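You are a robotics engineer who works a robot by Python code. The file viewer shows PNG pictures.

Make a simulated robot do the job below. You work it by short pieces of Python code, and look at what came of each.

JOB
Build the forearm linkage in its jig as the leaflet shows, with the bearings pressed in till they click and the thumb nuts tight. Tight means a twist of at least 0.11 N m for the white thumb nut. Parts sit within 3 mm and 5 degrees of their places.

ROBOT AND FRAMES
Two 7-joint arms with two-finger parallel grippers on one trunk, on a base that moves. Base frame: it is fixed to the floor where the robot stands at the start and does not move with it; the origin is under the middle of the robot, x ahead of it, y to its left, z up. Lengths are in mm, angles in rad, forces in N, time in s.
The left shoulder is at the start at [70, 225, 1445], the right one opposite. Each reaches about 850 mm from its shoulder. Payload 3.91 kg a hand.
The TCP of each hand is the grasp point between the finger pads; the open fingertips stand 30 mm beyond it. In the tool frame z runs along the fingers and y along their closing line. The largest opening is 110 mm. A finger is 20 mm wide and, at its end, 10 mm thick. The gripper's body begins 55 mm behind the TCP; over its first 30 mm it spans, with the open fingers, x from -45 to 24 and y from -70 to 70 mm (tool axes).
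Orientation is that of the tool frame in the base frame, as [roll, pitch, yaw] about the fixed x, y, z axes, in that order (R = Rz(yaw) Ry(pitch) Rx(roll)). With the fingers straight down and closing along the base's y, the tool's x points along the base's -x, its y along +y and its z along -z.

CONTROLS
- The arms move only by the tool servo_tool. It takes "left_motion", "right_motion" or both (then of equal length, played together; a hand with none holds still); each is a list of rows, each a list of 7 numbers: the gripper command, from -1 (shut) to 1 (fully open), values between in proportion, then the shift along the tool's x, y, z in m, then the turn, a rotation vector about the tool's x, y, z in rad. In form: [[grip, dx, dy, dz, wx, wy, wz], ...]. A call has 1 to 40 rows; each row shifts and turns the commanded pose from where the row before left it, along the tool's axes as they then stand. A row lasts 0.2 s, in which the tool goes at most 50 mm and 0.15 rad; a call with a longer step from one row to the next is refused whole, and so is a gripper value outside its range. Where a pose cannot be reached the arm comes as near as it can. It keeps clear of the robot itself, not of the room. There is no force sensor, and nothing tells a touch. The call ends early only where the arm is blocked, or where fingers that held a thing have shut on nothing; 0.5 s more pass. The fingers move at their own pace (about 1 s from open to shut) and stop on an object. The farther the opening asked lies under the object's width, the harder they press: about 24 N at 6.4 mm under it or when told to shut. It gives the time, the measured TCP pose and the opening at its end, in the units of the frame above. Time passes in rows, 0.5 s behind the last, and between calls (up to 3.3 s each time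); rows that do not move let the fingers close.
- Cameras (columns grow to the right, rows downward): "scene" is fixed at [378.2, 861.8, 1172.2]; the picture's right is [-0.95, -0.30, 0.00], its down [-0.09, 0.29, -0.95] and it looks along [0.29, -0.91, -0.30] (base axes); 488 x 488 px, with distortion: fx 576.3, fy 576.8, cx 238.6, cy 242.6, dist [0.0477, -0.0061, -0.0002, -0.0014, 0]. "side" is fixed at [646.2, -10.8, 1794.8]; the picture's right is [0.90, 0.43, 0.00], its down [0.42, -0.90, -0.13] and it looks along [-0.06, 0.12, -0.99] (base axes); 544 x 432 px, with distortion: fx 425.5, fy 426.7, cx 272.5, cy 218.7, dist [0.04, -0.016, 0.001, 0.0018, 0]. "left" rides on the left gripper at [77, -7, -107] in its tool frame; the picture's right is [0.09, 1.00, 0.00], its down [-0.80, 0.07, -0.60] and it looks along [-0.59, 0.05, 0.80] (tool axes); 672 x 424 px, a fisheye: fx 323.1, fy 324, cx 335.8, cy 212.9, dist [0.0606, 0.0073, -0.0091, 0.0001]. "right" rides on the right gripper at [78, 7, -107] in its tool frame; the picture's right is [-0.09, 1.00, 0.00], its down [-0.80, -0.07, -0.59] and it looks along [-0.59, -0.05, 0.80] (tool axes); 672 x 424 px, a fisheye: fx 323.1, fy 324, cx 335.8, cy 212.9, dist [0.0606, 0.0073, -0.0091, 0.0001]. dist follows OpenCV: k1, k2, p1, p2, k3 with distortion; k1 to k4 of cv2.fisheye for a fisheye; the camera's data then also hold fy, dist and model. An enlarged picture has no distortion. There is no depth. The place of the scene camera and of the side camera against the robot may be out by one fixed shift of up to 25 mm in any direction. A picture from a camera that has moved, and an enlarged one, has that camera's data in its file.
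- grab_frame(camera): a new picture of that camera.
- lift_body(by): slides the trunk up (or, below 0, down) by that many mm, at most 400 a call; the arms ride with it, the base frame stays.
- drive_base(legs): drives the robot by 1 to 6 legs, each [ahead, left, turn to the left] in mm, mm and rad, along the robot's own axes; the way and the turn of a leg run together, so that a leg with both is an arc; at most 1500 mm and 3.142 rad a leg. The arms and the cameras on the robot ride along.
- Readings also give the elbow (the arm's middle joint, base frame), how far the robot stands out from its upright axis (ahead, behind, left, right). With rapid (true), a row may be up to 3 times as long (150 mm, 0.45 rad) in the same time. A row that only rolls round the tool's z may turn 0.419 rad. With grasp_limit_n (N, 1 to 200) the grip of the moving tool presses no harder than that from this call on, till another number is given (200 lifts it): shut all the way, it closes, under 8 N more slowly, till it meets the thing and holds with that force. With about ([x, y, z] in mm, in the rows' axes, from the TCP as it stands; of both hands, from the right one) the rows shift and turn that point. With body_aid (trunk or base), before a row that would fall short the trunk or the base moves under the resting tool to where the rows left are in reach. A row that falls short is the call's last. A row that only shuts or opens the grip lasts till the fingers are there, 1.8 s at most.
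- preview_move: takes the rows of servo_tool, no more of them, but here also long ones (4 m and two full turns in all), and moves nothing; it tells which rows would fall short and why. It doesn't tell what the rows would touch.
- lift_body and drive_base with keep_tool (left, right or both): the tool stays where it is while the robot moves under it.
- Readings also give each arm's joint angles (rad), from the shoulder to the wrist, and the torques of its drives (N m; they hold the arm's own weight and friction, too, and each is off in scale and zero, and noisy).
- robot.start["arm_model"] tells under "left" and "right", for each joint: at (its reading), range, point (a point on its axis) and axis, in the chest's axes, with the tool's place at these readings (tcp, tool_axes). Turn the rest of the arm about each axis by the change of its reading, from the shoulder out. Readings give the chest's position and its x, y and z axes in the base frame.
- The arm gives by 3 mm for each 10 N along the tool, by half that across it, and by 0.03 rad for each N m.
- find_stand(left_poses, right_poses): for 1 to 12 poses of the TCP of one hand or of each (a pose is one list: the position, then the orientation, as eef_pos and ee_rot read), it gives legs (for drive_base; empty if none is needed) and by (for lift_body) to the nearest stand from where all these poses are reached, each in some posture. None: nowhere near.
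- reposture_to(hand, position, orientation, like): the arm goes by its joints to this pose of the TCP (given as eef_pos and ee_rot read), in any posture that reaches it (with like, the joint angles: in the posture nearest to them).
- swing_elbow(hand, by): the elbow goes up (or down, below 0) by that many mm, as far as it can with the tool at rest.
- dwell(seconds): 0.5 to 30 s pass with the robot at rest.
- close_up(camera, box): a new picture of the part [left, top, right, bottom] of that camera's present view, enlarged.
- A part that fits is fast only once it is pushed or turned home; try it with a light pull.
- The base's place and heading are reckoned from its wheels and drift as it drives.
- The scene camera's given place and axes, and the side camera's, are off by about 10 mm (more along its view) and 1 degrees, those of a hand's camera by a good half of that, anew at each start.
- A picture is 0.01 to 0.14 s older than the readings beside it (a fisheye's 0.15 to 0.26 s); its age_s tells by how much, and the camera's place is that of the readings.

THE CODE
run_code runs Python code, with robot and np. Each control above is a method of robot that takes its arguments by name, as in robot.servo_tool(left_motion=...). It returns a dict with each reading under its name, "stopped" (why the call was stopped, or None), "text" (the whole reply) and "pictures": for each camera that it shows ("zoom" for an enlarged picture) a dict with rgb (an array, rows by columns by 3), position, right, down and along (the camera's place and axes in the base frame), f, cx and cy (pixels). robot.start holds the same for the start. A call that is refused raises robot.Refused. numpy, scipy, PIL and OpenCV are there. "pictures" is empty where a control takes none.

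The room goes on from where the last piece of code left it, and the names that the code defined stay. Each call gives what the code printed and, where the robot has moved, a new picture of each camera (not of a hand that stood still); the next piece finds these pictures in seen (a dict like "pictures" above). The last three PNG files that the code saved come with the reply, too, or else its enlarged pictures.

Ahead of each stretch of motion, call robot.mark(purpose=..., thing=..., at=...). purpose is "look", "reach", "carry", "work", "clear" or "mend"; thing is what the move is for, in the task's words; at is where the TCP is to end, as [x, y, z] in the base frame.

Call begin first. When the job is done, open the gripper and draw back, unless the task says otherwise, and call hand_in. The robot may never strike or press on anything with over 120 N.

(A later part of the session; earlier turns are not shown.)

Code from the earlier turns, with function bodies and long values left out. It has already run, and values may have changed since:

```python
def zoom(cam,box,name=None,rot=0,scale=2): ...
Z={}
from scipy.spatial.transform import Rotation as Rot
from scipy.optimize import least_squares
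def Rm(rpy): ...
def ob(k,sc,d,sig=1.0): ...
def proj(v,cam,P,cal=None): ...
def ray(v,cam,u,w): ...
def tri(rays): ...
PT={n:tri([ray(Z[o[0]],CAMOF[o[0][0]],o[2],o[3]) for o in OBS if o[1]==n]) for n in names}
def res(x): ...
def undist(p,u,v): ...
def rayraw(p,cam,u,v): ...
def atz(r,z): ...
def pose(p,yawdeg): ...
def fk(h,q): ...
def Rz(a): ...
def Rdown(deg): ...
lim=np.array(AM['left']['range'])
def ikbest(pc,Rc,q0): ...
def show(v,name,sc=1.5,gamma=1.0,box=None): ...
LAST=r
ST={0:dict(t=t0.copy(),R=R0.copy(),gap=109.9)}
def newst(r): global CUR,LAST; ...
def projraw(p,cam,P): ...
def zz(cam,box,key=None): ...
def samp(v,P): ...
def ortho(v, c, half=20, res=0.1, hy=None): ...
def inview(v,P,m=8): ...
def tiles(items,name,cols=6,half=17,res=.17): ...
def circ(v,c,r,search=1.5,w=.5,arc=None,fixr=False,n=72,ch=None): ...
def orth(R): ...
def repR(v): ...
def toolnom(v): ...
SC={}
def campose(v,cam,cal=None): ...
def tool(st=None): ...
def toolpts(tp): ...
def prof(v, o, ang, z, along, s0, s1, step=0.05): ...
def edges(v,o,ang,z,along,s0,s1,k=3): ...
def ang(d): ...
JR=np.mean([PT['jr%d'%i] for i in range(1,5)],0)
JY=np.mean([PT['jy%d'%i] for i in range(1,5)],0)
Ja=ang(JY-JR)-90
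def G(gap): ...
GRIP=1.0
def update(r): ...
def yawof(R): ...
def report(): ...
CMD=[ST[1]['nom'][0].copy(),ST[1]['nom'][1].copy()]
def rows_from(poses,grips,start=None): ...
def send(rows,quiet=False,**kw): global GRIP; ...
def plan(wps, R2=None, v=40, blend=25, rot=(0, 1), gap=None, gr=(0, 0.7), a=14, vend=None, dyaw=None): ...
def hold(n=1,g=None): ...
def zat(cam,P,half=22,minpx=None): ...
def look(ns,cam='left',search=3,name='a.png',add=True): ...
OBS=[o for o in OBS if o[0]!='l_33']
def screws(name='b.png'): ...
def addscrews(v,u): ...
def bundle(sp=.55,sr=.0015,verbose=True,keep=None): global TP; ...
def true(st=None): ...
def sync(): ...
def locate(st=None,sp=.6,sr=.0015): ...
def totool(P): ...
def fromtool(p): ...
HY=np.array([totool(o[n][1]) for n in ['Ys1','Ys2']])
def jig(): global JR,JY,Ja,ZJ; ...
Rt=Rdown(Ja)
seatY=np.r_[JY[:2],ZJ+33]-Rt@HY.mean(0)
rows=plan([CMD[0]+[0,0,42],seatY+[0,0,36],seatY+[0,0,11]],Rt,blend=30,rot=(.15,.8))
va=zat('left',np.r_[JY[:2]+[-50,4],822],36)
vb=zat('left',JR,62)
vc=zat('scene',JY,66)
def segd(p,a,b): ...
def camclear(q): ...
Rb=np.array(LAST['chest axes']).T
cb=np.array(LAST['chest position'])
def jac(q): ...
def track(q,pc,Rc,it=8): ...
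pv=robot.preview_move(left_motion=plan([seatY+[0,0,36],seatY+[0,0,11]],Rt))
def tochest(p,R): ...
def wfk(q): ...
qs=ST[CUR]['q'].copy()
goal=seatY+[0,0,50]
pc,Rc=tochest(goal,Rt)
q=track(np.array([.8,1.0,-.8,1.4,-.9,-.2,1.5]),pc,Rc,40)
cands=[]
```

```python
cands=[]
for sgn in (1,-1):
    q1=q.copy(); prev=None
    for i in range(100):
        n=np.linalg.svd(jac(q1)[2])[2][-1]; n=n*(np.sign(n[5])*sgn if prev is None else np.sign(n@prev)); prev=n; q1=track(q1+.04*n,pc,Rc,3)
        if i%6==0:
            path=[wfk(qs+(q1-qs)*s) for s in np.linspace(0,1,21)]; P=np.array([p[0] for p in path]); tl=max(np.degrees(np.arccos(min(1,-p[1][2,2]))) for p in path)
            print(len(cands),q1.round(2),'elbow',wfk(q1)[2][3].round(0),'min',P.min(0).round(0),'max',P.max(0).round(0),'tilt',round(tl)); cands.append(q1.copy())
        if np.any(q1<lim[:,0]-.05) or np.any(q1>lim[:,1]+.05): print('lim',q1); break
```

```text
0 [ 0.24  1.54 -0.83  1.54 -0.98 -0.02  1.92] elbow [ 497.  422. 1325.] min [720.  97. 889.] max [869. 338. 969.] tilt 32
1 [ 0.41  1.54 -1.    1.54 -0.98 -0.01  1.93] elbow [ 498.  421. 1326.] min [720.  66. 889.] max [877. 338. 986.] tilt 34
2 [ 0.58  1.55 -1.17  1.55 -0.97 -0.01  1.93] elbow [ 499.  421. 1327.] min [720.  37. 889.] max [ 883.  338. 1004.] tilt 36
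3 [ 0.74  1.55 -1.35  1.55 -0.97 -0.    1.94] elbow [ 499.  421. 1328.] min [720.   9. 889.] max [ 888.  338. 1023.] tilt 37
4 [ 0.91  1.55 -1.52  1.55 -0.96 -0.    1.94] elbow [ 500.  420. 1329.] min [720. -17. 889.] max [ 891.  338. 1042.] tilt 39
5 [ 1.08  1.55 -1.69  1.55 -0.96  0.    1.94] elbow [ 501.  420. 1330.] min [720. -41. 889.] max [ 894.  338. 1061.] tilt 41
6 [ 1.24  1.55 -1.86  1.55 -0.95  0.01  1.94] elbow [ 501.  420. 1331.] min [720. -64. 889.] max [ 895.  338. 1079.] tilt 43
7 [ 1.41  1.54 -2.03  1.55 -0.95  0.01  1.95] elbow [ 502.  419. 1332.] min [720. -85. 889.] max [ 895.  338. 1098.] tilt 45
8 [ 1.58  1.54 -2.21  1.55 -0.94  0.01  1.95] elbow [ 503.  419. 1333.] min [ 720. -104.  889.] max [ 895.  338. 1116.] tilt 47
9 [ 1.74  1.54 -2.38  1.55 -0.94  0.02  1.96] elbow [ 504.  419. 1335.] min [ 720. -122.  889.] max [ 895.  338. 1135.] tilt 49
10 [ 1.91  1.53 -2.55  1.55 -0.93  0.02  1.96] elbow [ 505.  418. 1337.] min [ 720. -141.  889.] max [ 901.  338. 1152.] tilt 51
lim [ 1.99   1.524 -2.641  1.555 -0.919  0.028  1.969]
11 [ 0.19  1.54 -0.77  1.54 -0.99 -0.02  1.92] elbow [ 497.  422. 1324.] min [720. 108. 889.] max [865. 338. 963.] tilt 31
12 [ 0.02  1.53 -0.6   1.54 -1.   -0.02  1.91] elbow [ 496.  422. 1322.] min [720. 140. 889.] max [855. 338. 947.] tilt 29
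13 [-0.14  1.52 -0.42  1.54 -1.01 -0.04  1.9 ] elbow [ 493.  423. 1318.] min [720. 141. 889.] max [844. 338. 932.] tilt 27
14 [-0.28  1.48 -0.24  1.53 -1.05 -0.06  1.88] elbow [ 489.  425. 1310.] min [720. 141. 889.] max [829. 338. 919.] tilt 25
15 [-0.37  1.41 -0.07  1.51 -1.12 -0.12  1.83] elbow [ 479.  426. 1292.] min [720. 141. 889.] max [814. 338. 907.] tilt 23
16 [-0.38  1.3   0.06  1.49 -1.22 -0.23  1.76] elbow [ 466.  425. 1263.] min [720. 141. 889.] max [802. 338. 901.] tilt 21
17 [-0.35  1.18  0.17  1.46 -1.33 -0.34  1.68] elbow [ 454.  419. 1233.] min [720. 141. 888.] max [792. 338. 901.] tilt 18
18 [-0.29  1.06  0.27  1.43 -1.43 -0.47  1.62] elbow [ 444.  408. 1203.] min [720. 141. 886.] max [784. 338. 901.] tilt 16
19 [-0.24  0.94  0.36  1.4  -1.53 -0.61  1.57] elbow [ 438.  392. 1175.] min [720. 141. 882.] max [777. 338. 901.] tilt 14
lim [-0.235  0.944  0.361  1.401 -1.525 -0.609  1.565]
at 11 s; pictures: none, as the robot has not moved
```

```python
def simulate(q,wps,cb_,n=12):
    out=[]
    for p,y in wps:
        p0,R0_,_,_=fk('left',q); p1=Rb.T@(np.array(p,float)-cb_); y0=yawof(Rb@R0_); dy=(y-y0+180)%360-180
        for s in np.linspace(0,1,n+1)[1:]: q=track(q,p0+(p1-p0)*s,Rb.T@Rdown(y0+dy*s),2)
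        out.append(q.copy())
    return out
for a,b in zip(simulate(ST[1]['q'],[(wfk(ST[s]['q'])[0],yawof(wfk(ST[s]['q'])[1])) for s in (2,3,4)],cb),(2,3,4)): print(a,ST[b]['q'])
for dz in (60,100):
    cb_=cb+[0,0,dz]; q1=simulate(qs,[(wfk(qs)[0],-5.9)],cb_)[0]; pc,Rc,_=jac(q1); prev=None; print('dz',dz)
    for i in range(70):
        if i%6==0:
            J=jac(q1)[2]; print(q1.round(2),(Rb@fk('left',q1)[2][3]+cb_).round(0),'cam',round(min(camclear(q1))),'smin',np.linalg.svd(J)[1][-1].round(),'roll',(np.linalg.pinv(J)@[0,0,0,0,0,300]).round(2))
        n=np.linalg.svd(jac(q1)[2])[2][-1]; n=n*(-np.sign(n[4]) if prev is None else np.sign(n@prev)); prev=n; q1=track(q1+.04*n,pc,Rc,3)
```

```text
[ 0.107 -0.041  0.41   1.611 -0.584 -1.717  0.501] [ 0.101 -0.038  0.401  1.616 -0.559 -1.712  0.485]
[ 0.088  0.018  0.35   1.503 -0.562 -1.596  0.539] [ 0.084  0.017  0.344  1.508 -0.532 -1.595  0.515]
[ 0.09  -0.06   0.587  1.664 -0.636 -1.738  0.388] [ 0.143 -0.079  0.672  1.627 -0.918 -1.758  0.588]
dz 60
[ 0.07  0.07  0.52  1.45 -0.86 -1.53  0.68] [ 399.  171. 1108.] cam 101 smin 101.0 roll [-0.06 -0.07 -0.03  0.1   0.48 -0.03  0.56]
[ 0.09  0.1   0.52  1.42 -1.03 -1.52  0.84] [ 408.  177. 1110.] cam 106 smin 88.0 roll [-0.06 -0.1   0.01  0.12  0.47 -0.06  0.53]
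[ 0.11  0.14  0.5   1.38 -1.18 -1.49  1.01] [ 419.  186. 1113.] cam 110 smin 73.0 roll [-0.06 -0.14  0.08  0.13  0.44 -0.11  0.5 ]
[ 0.12  0.2   0.45  1.34 -1.32 -1.44  1.18] [ 430.  199. 1117.] cam 113 smin 62.0 roll [-0.04 -0.2   0.19  0.11  0.35 -0.19  0.51]
[ 0.13  0.28  0.36  1.31 -1.41 -1.35  1.34] [ 442.  217. 1124.] cam 113 smin 60.0 roll [-0.02 -0.23  0.28  0.06  0.17 -0.27  0.62]
[ 0.14  0.38  0.24  1.29 -1.45 -1.24  1.47] [ 453.  240. 1134.] cam 113 smin 70.0 roll [-0.01 -0.21  0.27  0.01  0.03 -0.26  0.76]
[ 0.14  0.48  0.1   1.29 -1.44 -1.11  1.58] [ 465.  262. 1146.] cam 113 smin 84.0 roll [-0.02 -0.17  0.24 -0.01 -0.02 -0.22  0.84]
[ 0.16  0.59 -0.04  1.3  -1.42 -0.98  1.67] [ 477.  283. 1161.] cam 113 smin 99.0 roll [-0.04 -0.15  0.22 -0.01 -0.05 -0.19  0.87]
[ 0.2   0.68 -0.19  1.32 -1.38 -0.85  1.75] [ 490.  300. 1178.] cam 113 smin 107.0 roll [-0.06 -0.13  0.21 -0.02 -0.06 -0.17  0.9 ]
[ 0.25  0.77 -0.35  1.33 -1.34 -0.74  1.83] [ 504.  313. 1197.] cam 113 smin 107.0 roll [-0.07 -0.11  0.2  -0.02 -0.06 -0.14  0.91]
[ 0.31  0.85 -0.52  1.35 -1.29 -0.63  1.9 ] [ 518.  323. 1215.] cam 113 smin 107.0 roll [-0.09 -0.08  0.2  -0.02 -0.06 -0.12  0.92]
[ 0.4   0.92 -0.69  1.36 -1.24 -0.54  1.96] [ 531.  329. 1234.] cam 113 smin 108.0 roll [-0.1  -0.06  0.19 -0.01 -0.05 -0.1   0.94]
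dz 100
[ 0.05  0.16  0.39  1.33 -0.78 -1.38  0.7 ] [ 405.  197. 1151.] cam 107 smin 109.0 roll [-0.04 -0.15  0.07  0.1   0.45 -0.1   0.5 ]
[ 0.06  0.22  0.36  1.29 -0.92 -1.34  0.87] [ 415.  209. 1155.] cam 111 smin 100.0 roll [-0.05 -0.18  0.14  0.1   0.41 -0.15  0.5 ]
[ 0.07  0.29  0.29  1.26 -1.04 -1.28  1.04] [ 427.  224. 1161.] cam 113 smin 94.0 roll [-0.05 -0.21  0.22  0.09  0.32 -0.21  0.52]
[ 0.09  0.37  0.2   1.23 -1.13 -1.19  1.2 ] [ 440.  241. 1170.] cam 113 smin 94.0 roll [-0.05 -0.23  0.28  0.07  0.2  -0.25  0.6 ]
[ 0.11  0.46  0.08  1.22 -1.19 -1.09  1.34] [ 454.  259. 1180.] cam 113 smin 100.0 roll [-0.06 -0.21  0.3   0.03  0.09 -0.26  0.69]
[ 0.14  0.55 -0.06  1.21 -1.21 -0.98  1.47] [ 469.  276. 1194.] cam 113 smin 110.0 roll [-0.07 -0.18  0.29  0.01  0.02 -0.24  0.76]
[ 0.18  0.64 -0.21  1.21 -1.21 -0.86  1.58] [ 484.  290. 1209.] cam 113 smin 110.0 roll [-0.08 -0.15  0.28 -0.   -0.02 -0.21  0.82]
[ 0.23  0.72 -0.37  1.21 -1.19 -0.75  1.67] [ 499.  302. 1225.] cam 113 smin 107.0 roll [-0.1  -0.12  0.26 -0.01 -0.04 -0.18  0.85]
[ 0.3   0.79 -0.54  1.22 -1.16 -0.64  1.76] [ 514.  310. 1241.] cam 113 smin 105.0 roll [-0.11 -0.1   0.25 -0.01 -0.05 -0.15  0.88]
[ 0.38  0.85 -0.72  1.24 -1.13 -0.55  1.84] [ 528.  315. 1258.] cam 113 smin 105.0 roll [-0.12 -0.07  0.24 -0.01 -0.05 -0.13  0.9 ]
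[ 0.48  0.9  -0.9   1.25 -1.09 -0.46  1.92] [ 541.  318. 1273.] cam 113 smin 107.0 roll [-0.12 -0.05  0.22 -0.01 -0.05 -0.11  0.91]
[ 0.58  0.93 -1.08  1.26 -1.04 -0.38  1.99] [ 553.  318. 1289.] cam 113 smin 109.0 roll [-0.13 -0.03  0.22 -0.01 -0.05 -0.09  0.92]
at 11 s; pictures: none, as the robot has not moved
```

```python
def swingsim(q1,cb_,zel):
    pc,Rc,_=jac(q1); prev=None; m=0
    for i in range(200):
        n=np.linalg.svd(jac(q1)[2])[2][-1]; n=n*(-np.sign(n[4]) if prev is None else np.sign(n@prev)); prev=n; q1=track(q1+.03*n,pc,Rc,3); m=min(m,q1[4])
        if (Rb@fk('left',q1)[2][3]+cb_)[2]>zel: break
    return q1,m
seq=[('Yj',[720,338,890],-4),('Yj',[720,338,851],-4),('up',[720,338,895],-4),('red',[628,52,884],93),('red',[628,52,844],93),('Rj',[700,200,890],-4),('Rj',[700,200,850],-4),
('L1',[597,-85,880],84),('L1',[597,-85,843],84),('L1j',[675,275,905],80),('L2',[728,-100,880],84),('L2',[728,-100,843],84),('L2j',[737,270,905],80),
('B1',[732,28,843],0),('Yf',[751,337,900],0),('B2',[776,10,843],0),('Yn',[690,341,900],0),('B3',[788,-97,843],0),('Rf',[741,197,900],0),('B4',[667,-189,843],0),('Rn',[680,202,900],0),('N3',[797,-37,845],0),('Yf',[751,337,900],0),('N4',[780,-205,845],0),('Rn',[680,202,900],0)]
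for dz,dz2 in ((65,65),(65,0)):
    cb_=cb+[0,0,dz]; q1,m=swingsim(simulate(qs,[(wfk(qs)[0],-5.9)],cb_)[0],cb_,1250); print(dz,q1,m)
    cb2=cb+[0,0,dz2]
    for (n,p,y),q2 in zip(seq,simulate(q1,[(p,y) for n,p,y in seq],cb2)):
        print(' ',n,q2.round(2),(Rb@fk('left',q2)[2][3]+cb2).round(0),'margin',np.minimum(q2-lim[:,0],lim[:,1]-q2).min().round(2),'cam',round(min(camclear(q2))),'smin',np.linalg.svd(jac(q2)[2])[1][-1].round())
```

```text
65 [ 0.478  0.952 -0.843  1.358 -1.182 -0.471  1.997] -1.4127597374575787
  Yj [ 0.2   1.32 -0.81  1.32 -0.93 -0.09  1.79] [ 502.  406. 1327.] margin 0.54 cam 113 smin 83.0
  Yj [ 0.22  1.21 -0.84  1.18 -0.89 -0.11  1.71] [ 505.  391. 1296.] margin 0.58 cam 113 smin 83.0
  up [ 0.19  1.34 -0.81  1.34 -0.93 -0.09  1.8 ] [ 502.  407. 1331.] margin 0.54 cam 113 smin 83.0
  red [ 0.23  0.77 -0.67  1.64 -1.29 -0.8   3.96] [ 498.  311. 1195.] margin -0.96 cam 113 smin 97.0
  red [ 0.22  0.74 -0.72  1.53 -1.13 -0.79  3.81] [ 492.  304. 1187.] margin -0.81 cam 113 smin 106.0
  Rj [ 0.38  1.17 -0.93  1.53 -1.04 -0.35  2.06] [ 522.  378. 1293.] margin 0.43 cam 113 smin 112.0
  Rj [ 0.37  1.09 -0.97  1.4  -0.96 -0.35  1.98] [ 522.  364. 1271.] margin 0.51 cam 113 smin 112.0
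  L1 [ 0.39  0.38 -0.78  1.42 -1.39 -1.02  3.96] [ 505.  197. 1154.] margin -0.95 cam 113 smin 88.0
  L1 [ 0.39  0.39 -0.85  1.33 -1.18 -0.98  3.79] [ 502.  199. 1153.] margin -0.79 cam 113 smin 101.0
  L1j [-0.09  1.34 -0.53  1.62 -0.96 -0.26  3.43] [ 486.  417. 1331.] margin -0.43 cam 113 smin 80.0
  L2 [ 0.7   0.3  -0.81  0.91 -1.23 -0.85  3.61] [ 564.  141. 1197.] margin -0.61 cam 113 smin 91.0
  L2 [ 0.7   0.26 -0.86  0.78 -1.08 -0.79  3.48] [ 559.  130. 1194.] margin -0.48 cam 113 smin 79.0
  L2j [ 0.2   1.18 -0.6   1.36 -1.12 -0.3   3.29] [ 506.  388. 1292.] margin -0.29 cam 113 smin 87.0
  B1 [ 0.65  0.64 -1.04  1.11 -1.11 -0.55  2.15] [ 567.  241. 1217.] margin 0.36 cam 113 smin 103.0
  Yf [ 0.41  1.28 -0.96  1.21 -0.99 -0.07  1.82] [ 519.  393. 1322.] margin 0.48 cam 113 smin 83.0
  B2 [ 0.77  0.51 -1.06  0.83 -1.1  -0.51  2.02] [ 584.  195. 1222.] margin 0.37 cam 113 smin 78.0
  Yn [ 0.22  1.46 -0.98  1.49 -0.81 -0.05  1.98] [ 499.  417. 1363.] margin 0.66 cam 113 smin 95.0
  B3 [ 0.96  0.08 -1.05  0.22 -0.99 -0.51  1.84] [ 582.   57. 1245.] margin 0.19 cam 113 smin 20.0
  Rf [ 0.6   1.13 -1.09  1.4  -1.08 -0.28  2.11] [ 545.  360. 1297.] margin 0.39 cam 113 smin 110.0
  B4 [ 0.84  0.06 -1.23  0.68 -1.08 -0.62  2.34] [ 559.   61. 1215.] margin 0.39 cam 113 smin 66.0
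  Rn [ 0.48  1.26 -1.11  1.65 -0.98 -0.31  2.22] [ 524.  388. 1318.] margin 0.49 cam 113 smin 118.0
  N3 [ 0.92  0.31 -1.2   0.52 -1.07 -0.4   2.  ] [ 596.  125. 1239.] margin 0.4 cam 113 smin 46.0
  Yf [ 0.52  1.3  -1.11  1.22 -0.96 -0.04  1.86] [ 524.  392. 1330.] margin 0.51 cam 113 smin 88.0
  N4 [ 1.04 -0.1  -0.6   0.03 -0.62 -0.87  1.41] [ 573.    9. 1273.] margin -0.0 cam 113 smin 19.0
  Rn [ 0.96 -0.27 -1.46 -1.35 -1.15  0.51  1.01] [ 520.  -31. 1248.] margin -1.39 cam 113 smin 131.0
65 [ 0.478  0.952 -0.843  1.358 -1.182 -0.471  1.997] -1.4127597374575787
  Yj [ 0.18  1.51 -0.78  1.51 -0.98 -0.03  1.91] [ 498.  420. 1315.] margin 0.49 cam 113 smin 77.0
  Yj [ 0.19  1.4  -0.8   1.4  -0.95 -0.07  1.84] [ 501.  413. 1283.] margin 0.52 cam 113 smin 81.0
  up [ 0.18  1.52 -0.77  1.53 -0.98 -0.03  1.92] [ 498.  421. 1319.] margin 0.48 cam 113 smin 77.0
  red [ 0.38  0.88 -0.75  1.82 -1.49 -0.68  4.25] [ 527.  321. 1162.] margin -1.24 cam 113 smin 96.0
  red [ 0.34  0.85 -0.78  1.72 -1.34 -0.72  4.11] [ 519.  318. 1152.] margin -1.1 cam 113 smin 100.0
  Rj [ 0.4   1.29 -0.84  1.71 -1.18 -0.31  2.18] [ 519.  395. 1261.] margin 0.29 cam 113 smin 102.0
  Rj [ 0.38  1.22 -0.88  1.6  -1.1  -0.34  2.11] [ 520.  385. 1240.] margin 0.37 cam 113 smin 108.0
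  L1 [ 0.58  0.45 -0.92  1.58 -1.65 -0.85  4.34] [ 548.  196. 1120.] margin -1.34 cam 113 smin 101.0
  L1 [ 0.53  0.45 -0.94  1.5  -1.48 -0.88  4.18] [ 538.  200. 1112.] margin -1.18 cam 113 smin 100.0
  L1j [-0.    1.58 -0.63  1.81 -0.96 -0.13  3.6 ] [ 495.  423. 1335.] margin -0.6 cam 113 smin 72.0
  L2 [ 0.8   0.36 -0.86  1.08 -1.48 -0.78  3.89] [ 585.  152. 1155.] margin -0.89 cam 113 smin 101.0
  L2 [ 0.77  0.35 -0.9   0.99 -1.34 -0.77  3.77] [ 578.  148. 1147.] margin -0.77 cam 113 smin 96.0
  L2j [ 0.22  1.34 -0.58  1.54 -1.21 -0.22  3.43] [ 507.  406. 1270.] margin -0.43 cam 113 smin 77.0
  B1 [ 0.67  0.72 -0.95  1.31 -1.31 -0.58  2.31] [ 572.  261. 1167.] margin 0.15 cam 113 smin 115.0
  Yf [ 0.36  1.43 -0.83  1.39 -1.1  -0.05  1.9 ] [ 508.  411. 1296.] margin 0.37 cam 113 smin 78.0
  B2 [ 0.78  0.61 -0.95  1.06 -1.3  -0.58  2.18] [ 589.  221. 1170.] margin 0.17 cam 113 smin 96.0
  Yn [ 0.16  1.64 -0.87  1.66 -0.85  0.01  2.07] [ 491.  425. 1352.] margin 0.61 cam 113 smin 85.0
  B3 [ 0.93  0.27 -0.98  0.65 -1.24 -0.65  2.1 ] [ 598.  113. 1179.] margin 0.23 cam 113 smin 63.0
  Rf [ 0.44  1.18 -0.72  1.54 -1.31 -0.35  2.16] [ 529.  376. 1236.] margin 0.16 cam 113 smin 98.0
  B4 [ 0.83  0.14 -1.04  0.92 -1.32 -0.79  2.48] [ 568.   84. 1150.] margin 0.15 cam 113 smin 90.0
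  Rn [ 0.24  1.34 -0.69  1.8  -1.19 -0.32  2.29] [ 507.  405. 1269.] margin 0.28 cam 113 smin 90.0
  N3 [ 0.86  0.43 -0.91  0.82 -1.28 -0.65  2.08] [ 597.  165. 1172.] margin 0.18 cam 113 smin 77.0
  Yf [ 0.25  1.41 -0.67  1.38 -1.12 -0.08  1.88] [ 505.  412. 1289.] margin 0.34 cam 113 smin 70.0
  N4 [ 1.07 -0.1  -0.46  0.09 -0.81 -1.05  1.52] [ 578.    9. 1216.] margin 0.06 cam 113 smin 24.0
  Rn [ 0.28  1.34 -0.74  1.8  -1.18 -0.31  2.3 ] [ 509.  405. 1272.] margin 0.29 cam 113 smin 92.0
at 11 s; pictures: none, as the robot has not moved
```

```python
robot.mark(purpose='mend',thing='yellow block',at=CMD[0].tolist())
r=robot.lift_body(by=70,keep_tool='left'); print(r['stopped'],r['left_eef_pos'],r['left_joint angles'],r['left_elbow'],r['chest position'])
if not r['stopped']:
    r=robot.swing_elbow(hand='left',by=1255-r['left_elbow'][2]); print(r['text'])
update(r); report()
```

```text
None [738.3, 140.4, 885.4] [0.056, 0.098, 0.485, 1.428, -0.859, -1.489, 0.709] [400.0, 178.6, 1119.8] [195.9, -15.2, 1414.2]
t: 15.1
left_eef_pos: [739.0, 141.0, 886.1]
left_ee_rot: [3.14, 0.003, 3.041]
left_finger_gap: 43.3
left_joint angles: [0.44, 0.932, -0.791, 1.346, -1.178, -0.499, 1.969]
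left_joint torques: [11.32, 8.0, 6.7, 4.92, -0.16, -0.11, 0.02]
left_elbow: [537.2, 329.7, 1246.1]
right_eef_pos: [533.0, -394.5, 1111.3]
right_ee_rot: [3.141, -0.002, 2.699]
right_finger_gap: 110.3
right_joint angles: [1.756, 0.763, -1.937, 1.805, -1.309, 0.075, 2.597]
right_joint torques: [16.94, 0.74, 8.87, -0.16, 0.07, 0.11, -0.09]
right_elbow: [281.0, -519.7, 1450.6]
trunk travel left (down, up): [-910.0, 30.0]
robot x, y, heading: [191.1, -14.5, -0.446]
stands out: [523.0, 265.0, 534.0, 494.0]
chest position: [197.5, -15.1, 1413.1]
chest axes: [[0.9035, -0.4285, -0.004], [0.4285, 0.9035, -0.0007], [0.0039, -0.0011, 1.0]]
st5 t=15.1 stop=None nom [737.93 141.61 886.46] yaw -5.74 tilt [ 0.8 -0.5] nom-cmd [ 0.92  1.79 -1.  ] read-nom [ 1.1 -0.6 -0.4] gap 43.3 
   q [ 0.44   0.932 -0.791  1.346 -1.178 -0.499  1.969] tau [11.32  8.    6.7   4.92 -0.16 -0.11  0.02] chest z 1413.1
at 15 s; pictures: scene, right, side
```

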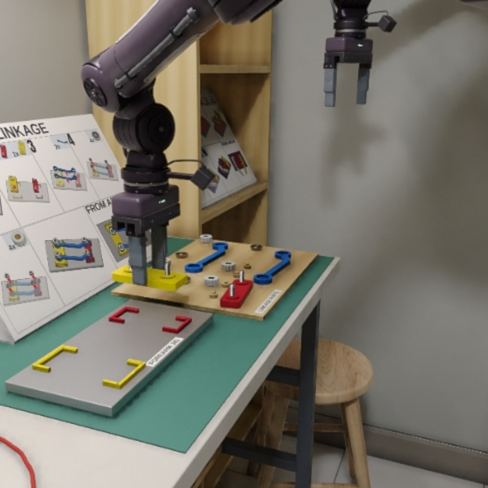

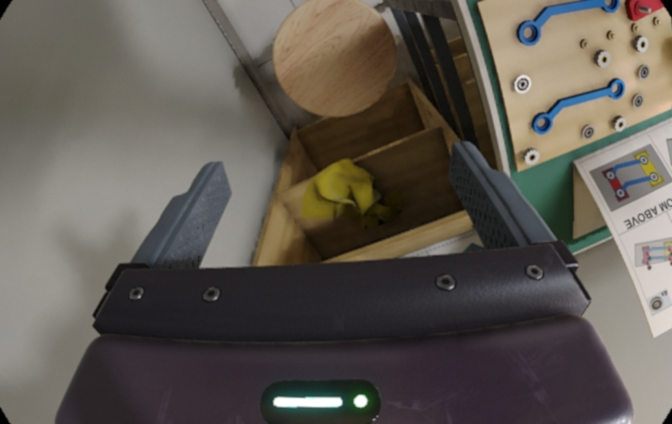

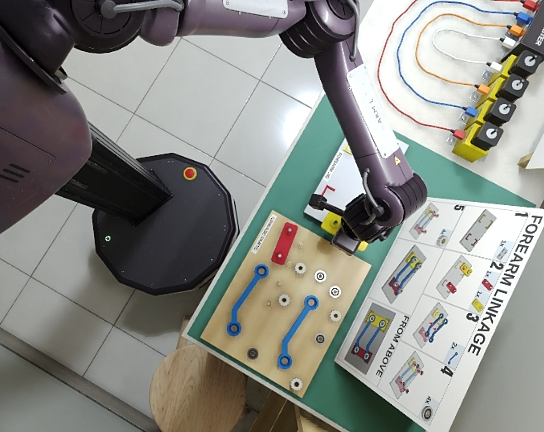

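```python
def send(rows,quiet=False,check=True,**kw):
    global GRIP
    if check:
        pv=robot.preview_move(left_motion=rows)['text']
        if 'every row is in reach' not in pv: raise RuntimeError(pv)
    r=robot.servo_tool(left_motion=rows,**kw)
    for w in rows: CMD[0]=CMD[0]+CMD[1]@np.array(w[1:4])*1000; CMD[1]=CMD[1]@Rot.from_rotvec(w[4:]).as_matrix()
    GRIP=rows[-1][0]; update(r)
    if not quiet or r['stopped']: report()
    if r['stopped']: print(r['text']); raise RuntimeError(r['stopped'])
    return r
look(['B1','B2','N1','N3','P1'],name=None); locate(); addscrews(*screws()); locate(); sync()
robot.mark(purpose='carry',thing='yellow block',at=seatY.tolist())
send(plan([seatY+[0,-10,34],seatY+[0,0,11]],Rt));
va=zz('left',[280,10,430,160]); vb=zz('left',[30,0,230,220]); vc=zat('scene',JY,80); show(va,'a.png'); show(vb,'b.png'); show(vc,'c.png',2); print(va['key'],vb['key'],vc['key'])
```

```text
B1 l_56 [-1.09  2.27] 9.19 0.013
B2 l_57 [-1.33  2.41] 9.19 0.009
N1 l_58 [-0.91  2.27] 5.69 0.013
N3 l_59 [-1.54  2.68] 5.66 0.016
P1 l_60 [-0.7   2.04] 2.6 0.008
locate n 5 rms 0.71 [] true [738.58 140.03 887.17] yaw -5.72 tilt [ 1.7 -1.6] true-cmd [ 1.57  0.21 -0.29]
[[1.0, 1.6], [1.0, 1.8], [1.2, 1.7], [1.2, 1.6]]
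locate n 9 rms 0.65 [] true [738.46 139.97 886.86] yaw -5.68 tilt [ 3.3 -2.5] true-cmd [ 1.45  0.14 -0.6 ]
true [738.46 139.97 886.86] yaw -5.68 tilt [ 3.3 -2.5] true-cmd [ 1.45  0.14 -0.6 ]
st6 t=16.2 stop=stopped in row 5 (left hand): the held thing left the tool; the commanded pose is now the measured one nom [726.69 239.98 886.66] yaw -5.27 tilt [-0.6  0.8] nom-cmd [  6.76 -98.16  24.3 ] read-nom [ 2.6  0.7 -1.3] gap 34.5 
   q [ 0.298  1.154 -0.78   1.388 -1.051 -0.312  1.876] tau [ 9.96 11.35  6.87  4.15 -0.02  0.01  0.11] chest z 1414.2
t: 16.2
left_eef_pos: [729.3, 240.7, 885.4]
left_ee_rot: [-3.141, 0.0, 3.049]
left_finger_gap: 34.5
left_joint angles: [0.298, 1.154, -0.78, 1.388, -1.051, -0.312, 1.876]
left_joint torques: [9.96, 11.35, 6.87, 4.15, -0.02, 0.01, 0.11]
left_elbow: [513.8, 380.8, 1292.4]
right_eef_pos: [531.6, -394.7, 1111.4]
right_ee_rot: [3.141, -0.002, 2.699]
right_finger_gap: 110.3
right_joint angles: [1.756, 0.763, -1.937, 1.801, -1.307, 0.075, 2.595]
right_joint torques: [15.61, -0.97, 8.23, -0.77, 0.16, 0.15, -0.18]
right_elbow: [282.2, -518.9, 1450.1]
left joints allow a turn about the tool's z of: [5.061, -1.222]
trunk travel left (down, up): [-909.0, 31.0]
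robot x, y, heading: [191.1, -14.5, -0.446]
stands out: [522.0, 265.0, 565.0, 492.0]
chest position: [196.6, -13.7, 1414.2]
chest axes: [[0.9035, -0.4286, -0.0031], [0.4286, 0.9035, -0.0016], [0.0035, 0.0001, 1.0]]
stopped in row 5 (left hand): the held thing left the tool; the commanded pose is now the measured one
Traceback (most recent call last):
  File "code32", line 14, in <module>
    send(plan([seatY+[0,-10,34],seatY+[0,0,11]],Rt));
    ~~~~^^^^^^^^^^^^^^^^^^^^^^^^^^^^^^^^^^^^^^^^^^^^
  File "code32", line 10, in send
    if r['stopped']: print(r['text']); raise RuntimeError(r['stopped'])
                                       ^^^^^^^^^^^^^^^^^^^^^^^^^^^^^^^^
RuntimeError: stopped in row 5 (left hand): the held thing left the tool; the commanded pose is now the measured one
at 16 s; pictures: scene, left, side, b.png
```

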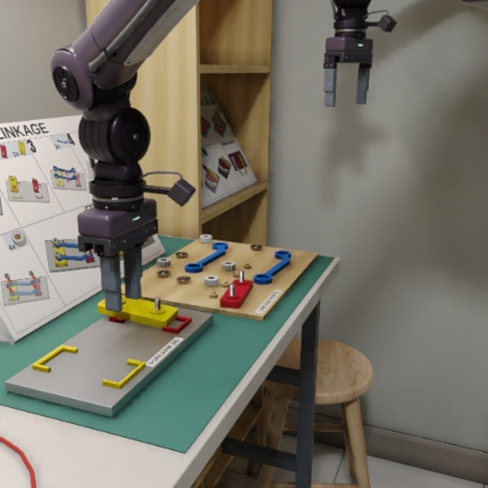

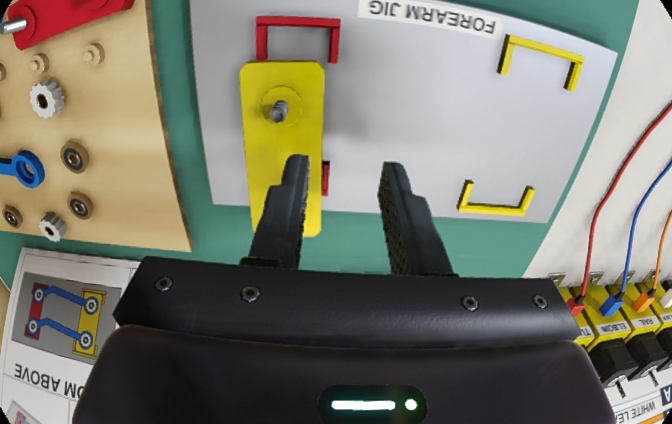

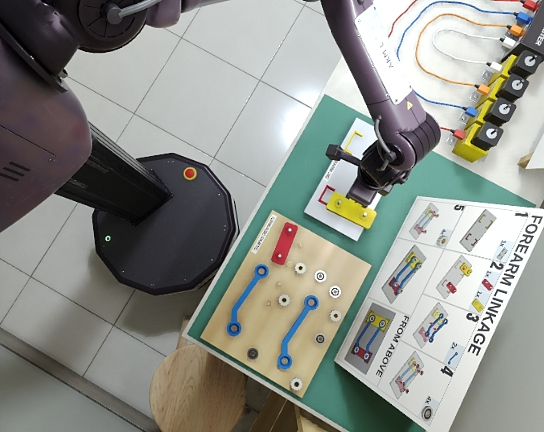

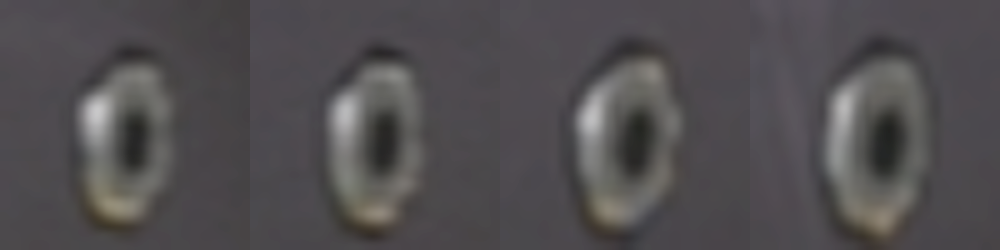

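```python
CMD[0],CMD[1]=ST[CUR]['nom'][0].copy(),ST[CUR]['nom'][1].copy()
show(np.hstack([ST[s]['pic']['rgb'][40:280,260:450] for s in (3,4,5)]),'a.png',2.6,.8)
v=zat('scene',[725,200,835],75); show(v,'b.png',2); print(v['key'])
v=zz('left',[190,40,390,240]); show(v,'c.png'); print(v['key'])
```

```text
c_62
l_63
at 16 s; pictures: a.png, b.png, c.png
```

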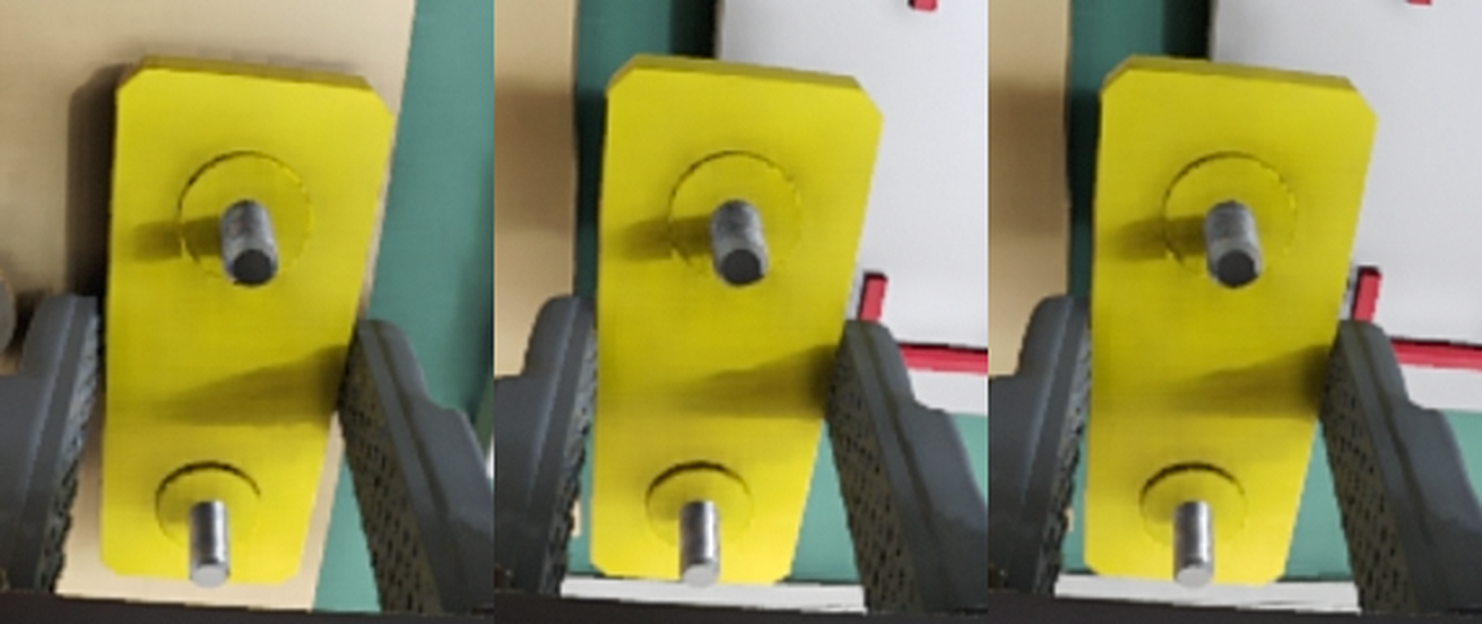

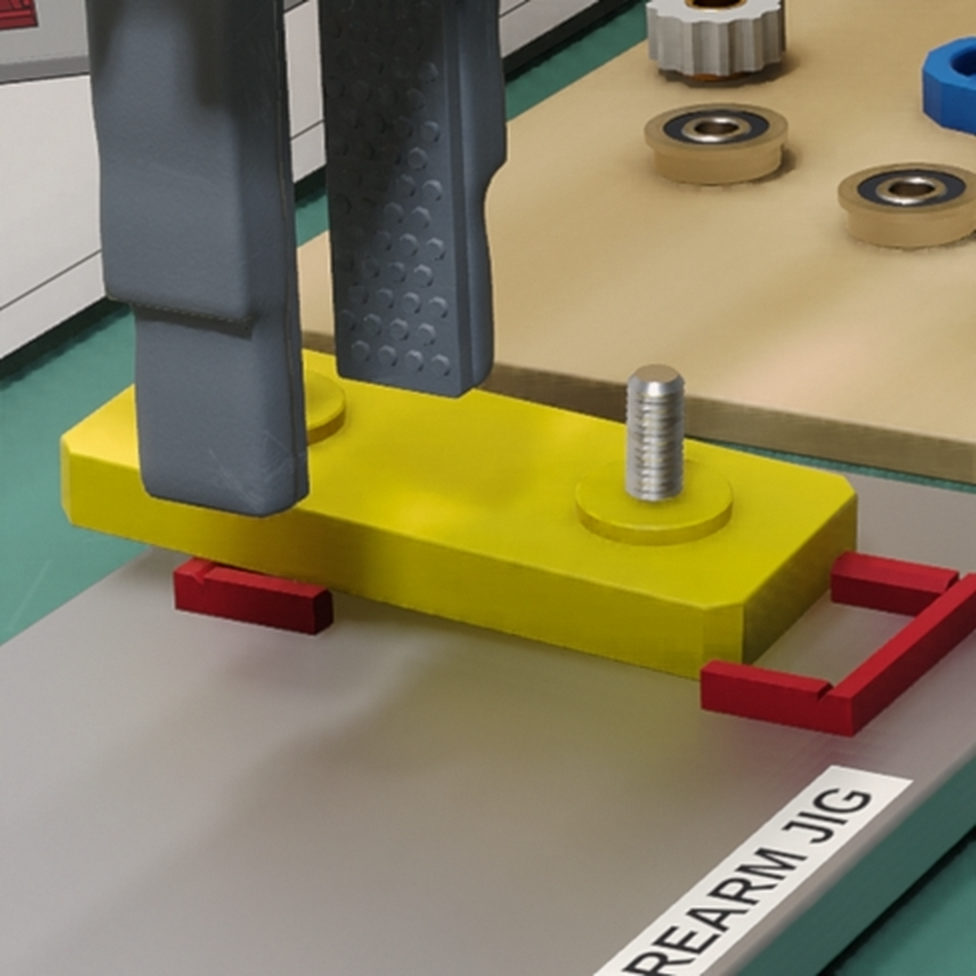

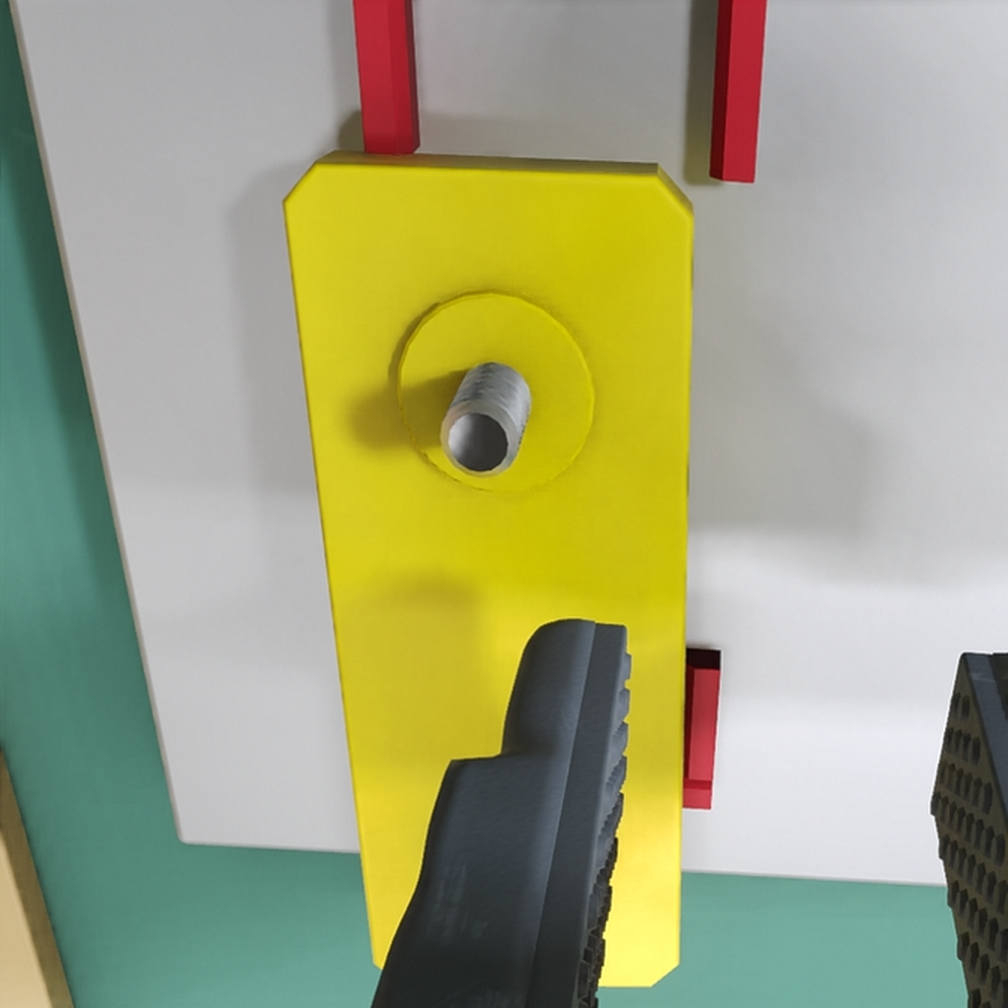

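```python
look(['B1','B2','N1','N3','P1','B3'],name=None); locate(); addscrews(*screws()); locate()
va=zz('left',[240,0,400,90]); vb=zz('left',[470,10,600,110]); vc=zz('left',[445,150,545,250]); show(va,'a.png'); show(vb,'b.png'); show(vc,'c.png'); print(va['key'],vb['key'],vc['key'])
for v in (va,vb,vc): print({n:((proj(v,'left',PT[n])+.5)*1.5-.5).round(0).tolist() for n in PT if n[0]=='j' and inview(v,PT[n])})
```

```text
B1 l_64 [-2.63  1.19] 9.19 0.089
B2 l_65 [-2.68  1.22] 9.36 0.113
N1 l_66 [-1.41 -2.45] 5.82 0.145
N3 l_67 [ 1.29 -1.91] 5.88 0.139
P1 l_68 [ 0.17 -3.08] 2.58 0.137
B3 l_69 [-1.46  1.66] 9.2 0.163
locate n 6 rms 18.51 [('B1', array([-15. ,  15.2])), ('B2', array([-0.6,  8.9])), ('N1', array([17.6,  0.3])), ('N3', array([ 16.8, -34.7])), ('P1', array([  0. , -42.2]))] true [728.84 240.54 886.66] yaw -5.67 tilt [13.3  0.5] true-cmd [2.15 0.57 0.  ]
[[2.4, -3.0], [2.4, -3.0], [-2.0, 3.0], [-1.4, 3.0]]
locate n 10 rms 14.57 [('B1', array([-15.4,  15.9])), ('B2', array([-1.4, 10.1])), ('N1', array([17.7,  0.3])), ('N3', array([ 16., -34.])), ('P1', array([  0.1, -42. ])), ('T1', array([-5.1,  6.9])), ('T2', array([-5.1,  7.1]))] true [728.89 240.56 886.33] yaw -5.67 tilt [12.2 -0.6] true-cmd [ 2.21  0.58 -0.33]
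l_71 l_72 l_73
{'jl1': [571.0, 154.0], 'jl2': [565.0, 332.0], 'jr1': [457.0, 355.0]}
{'jl3': [127.0, 343.0], 'jl4': [78.0, 477.0], 'jy1': [661.0, 480.0], 'jy2': [146.0, 440.0]}
{'jy3': [603.0, 641.0]}
at 16 s; pictures: a.png, b.png, c.png
```

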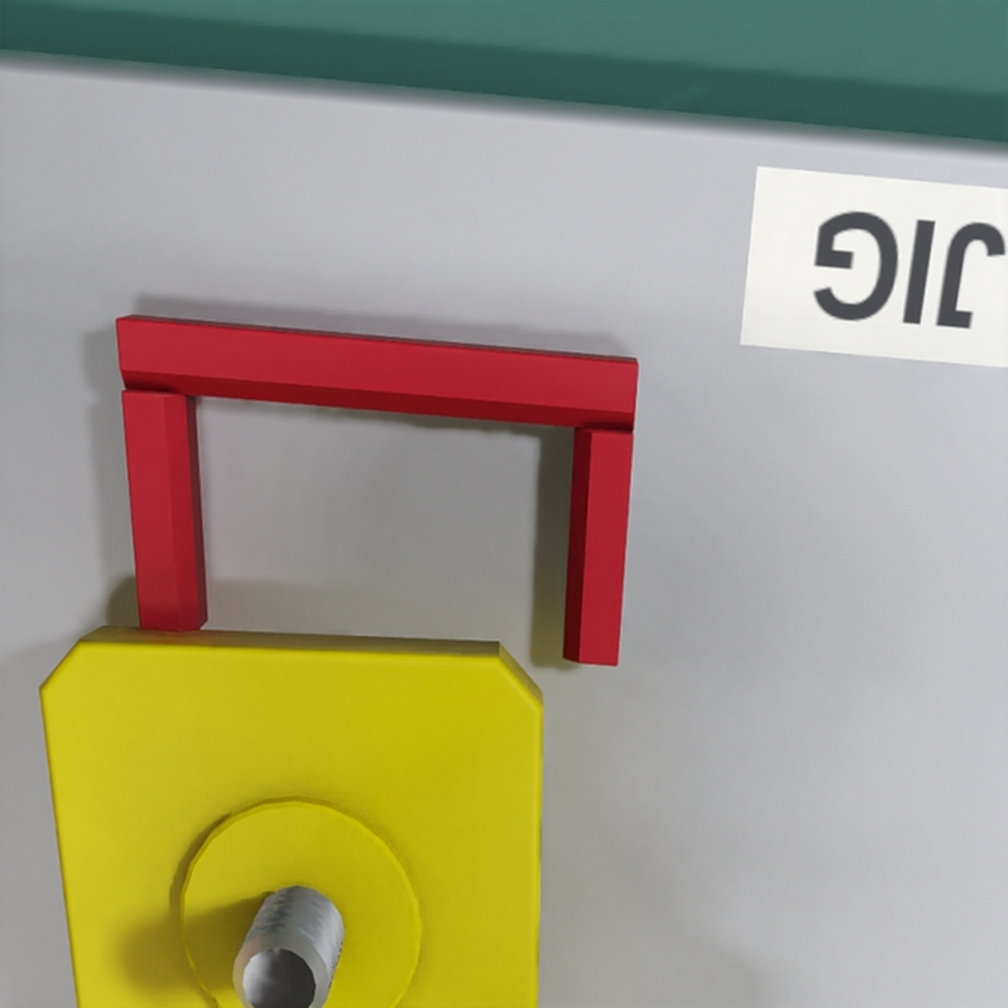

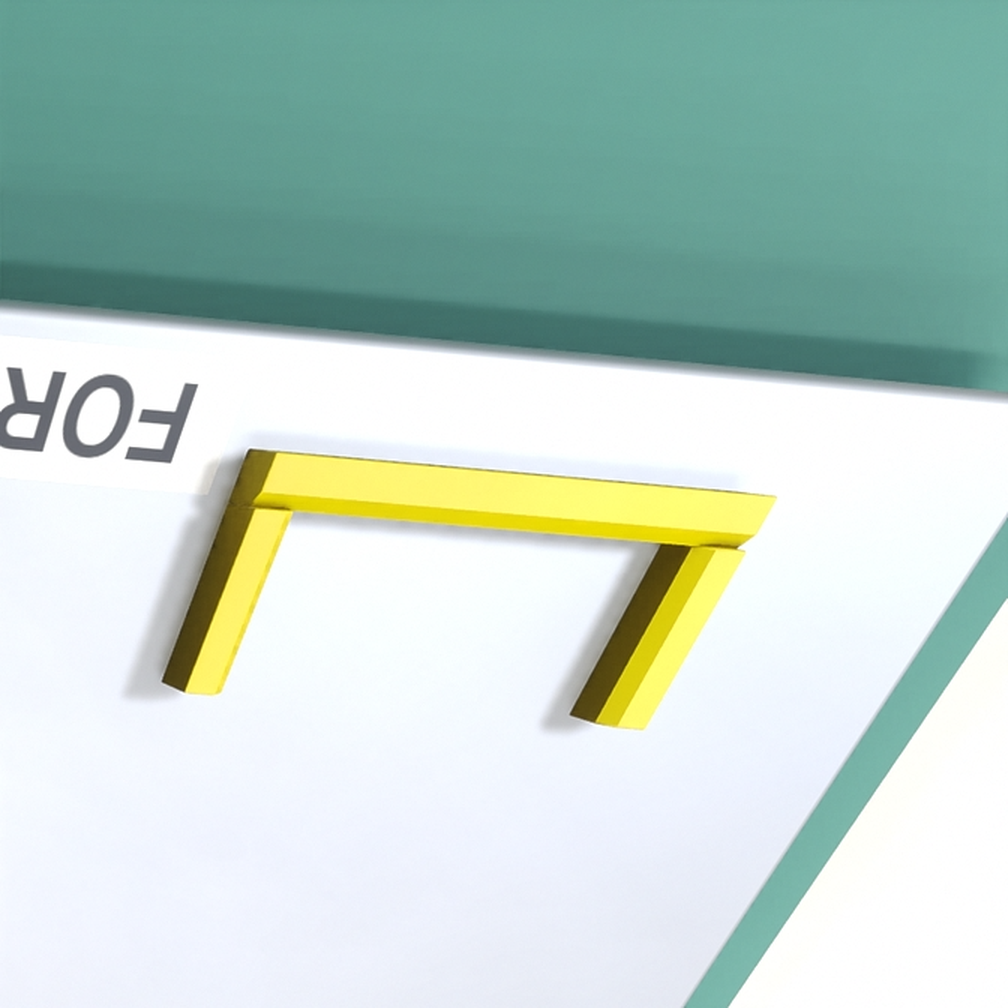

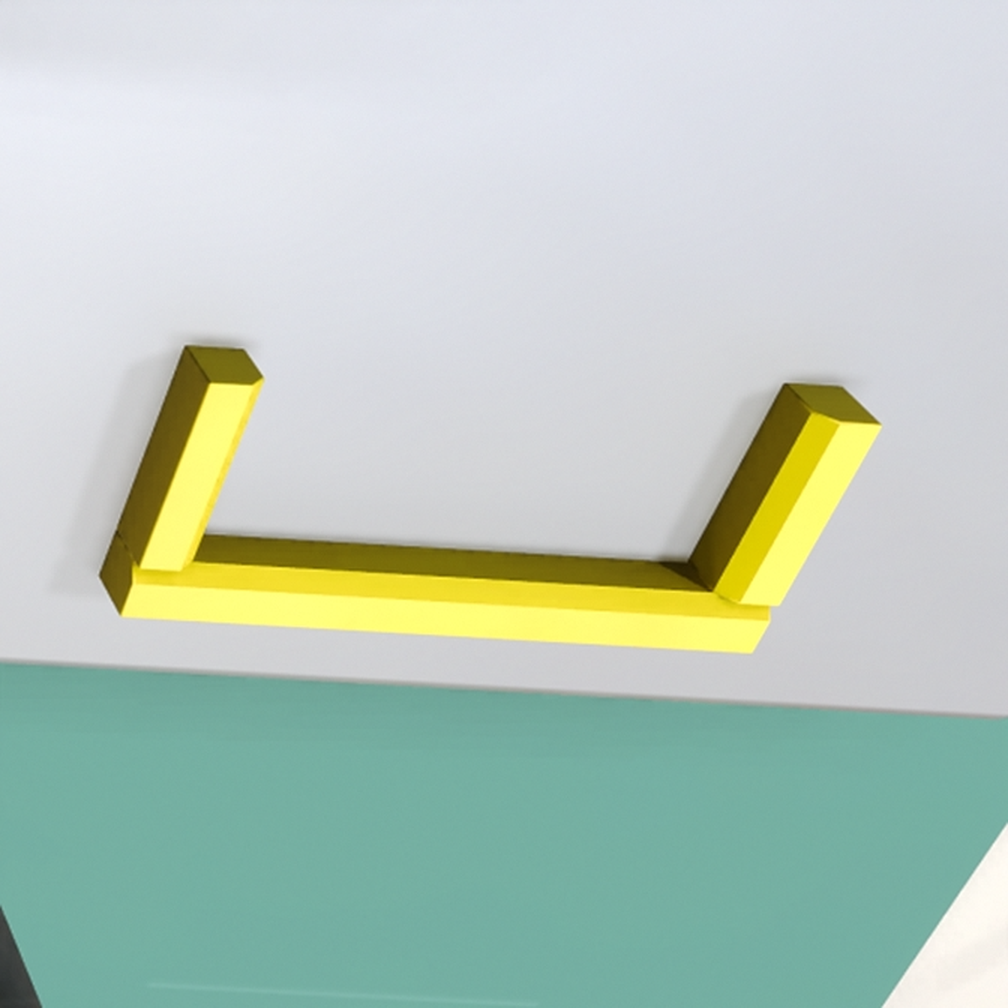

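```python
OBS=[o for o in OBS if Z[o[0]]['st']!=CUR]; SC.pop(CUR,None)
old=ST[CUR]['pic']
for i in range(3):
    g=robot.grab_frame(camera='left'); p=g['pictures']['left']; print(g['taken'],p['age_s'],old['age_s'],p['position'],old['position'],np.abs(p['rgb'].astype(float)-old['rgb']).mean())
print([Z[k]['age_s'] for k in ('l_63','l_64','l_71','l_72','l_73')])
```

```text
0.224 0.224 [649.4 239.7 993.9] [649.4 239.7 993.9] 18.734134003444144
 0.224 0.224 [649.4 239.7 993.9] [649.4 239.7 993.9] 4.913953700584007
 0.224 0.224 [649.4 239.7 993.9] [649.4 239.7 993.9] 15.36250912511231
[0.224, 0.224, 0.224, 0.224, 0.224]
at 16 s; pictures: none, as the robot has not moved
```

```python
ob('l_71',1.5,dict(jr2=(116,319),jr1=(638,364),jl1=(757,166),jl2=(740,345)),1.5)
ob('l_72',1.5,dict(jy2=(275,452),jy1=(777,496)),1.5); ob('l_73',1.5,dict(jy4=(122,617),jy3=(752,653)),1.5)
locate(sp=20,sr=.01); look(['B1','B2','N1','N3','P1','B3'],name=None); locate(sp=20,sr=.01)
BO=[('l_63',1.5,[-31,0,33],(478,443)),('l_63',1.5,[-54,-18,12],(314,165)),('l_63',1.5,[-54,18,12],(656,175)),('l_63',1.5,[-50,-22,12],(284,203)),('l_63',1.5,[-50,22,12],(693,214)),('l_63',1.5,[50,-22,12],(372,963)),('l_63',1.5,[50,22,12],(680,964)),
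('c_62',2,[-31,0,33],(656,372)),('c_62',2,[-50,22,12],(708,608)),('c_62',2,[-54,18,12],(743,604)),('c_62',2,[-54,-18,12],(857,489)),('c_62',2,[54,18,12],(61,436)),('c_62',2,[50,22,0],(72,525))]
def f(x): return np.concatenate([proj(Z[k],Z[k]['cam'],x[:3]+Rot.from_euler('xyz',x[3:]).apply(p))-((np.array(u)+.5)/s-.5) for k,s,p,u in BO])
so=least_squares(f,[735,190,821,0,-.08,-.05],loss='soft_l1'); print(so.x[:3],np.degrees(so.x[3:]),so.fun.round(1)); YB=so.x
OBS=[o for o in OBS if Z[o[0]]['st']!=CUR]
```

```text
locate n 8 rms 0.67 [] true [728.78 226.27 887.46] yaw -5.19 tilt [1.3 0.7] true-cmd [  2.09 -13.71   0.8 ]
B1 l_74 [ 0.19 -0.13] 9.23 0.013
B2 l_75 [ 0.21 -0.23] 9.23 0.009
N1 l_76 [ 0.11 -0.02] 5.65 0.032
N3 l_77 [ 0.31 -0.33] 5.69 0.024
P1 l_78 [0.05 0.92] 2.96 0.073
B3 l_79 [ 0.48 -0.4 ] 9.25 0.009
locate n 14 rms 3.18 [('P1', array([-16.3,   0.6]))] true [729.   226.26 887.39] yaw -5.23 tilt [-1.7  0.7] true-cmd [  2.32 -13.71   0.73]
[733.306 191.722 821.165] [-2.815 -4.197 -2.447] [ 0.2 -0.4 -0.8 -2.6  0.3 -0.5 -3.3 -1.   0.2  1.7  0.5  1.4 -0.7  1.  -0.3  1.6 -2.4 -0.5 -0.  -1.7  0.5  0.9 -0.9  0.3 -1.1  2.3]
at 16 s; pictures: 121_zoom.png, 122_zoom.png, 123_zoom.png
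```

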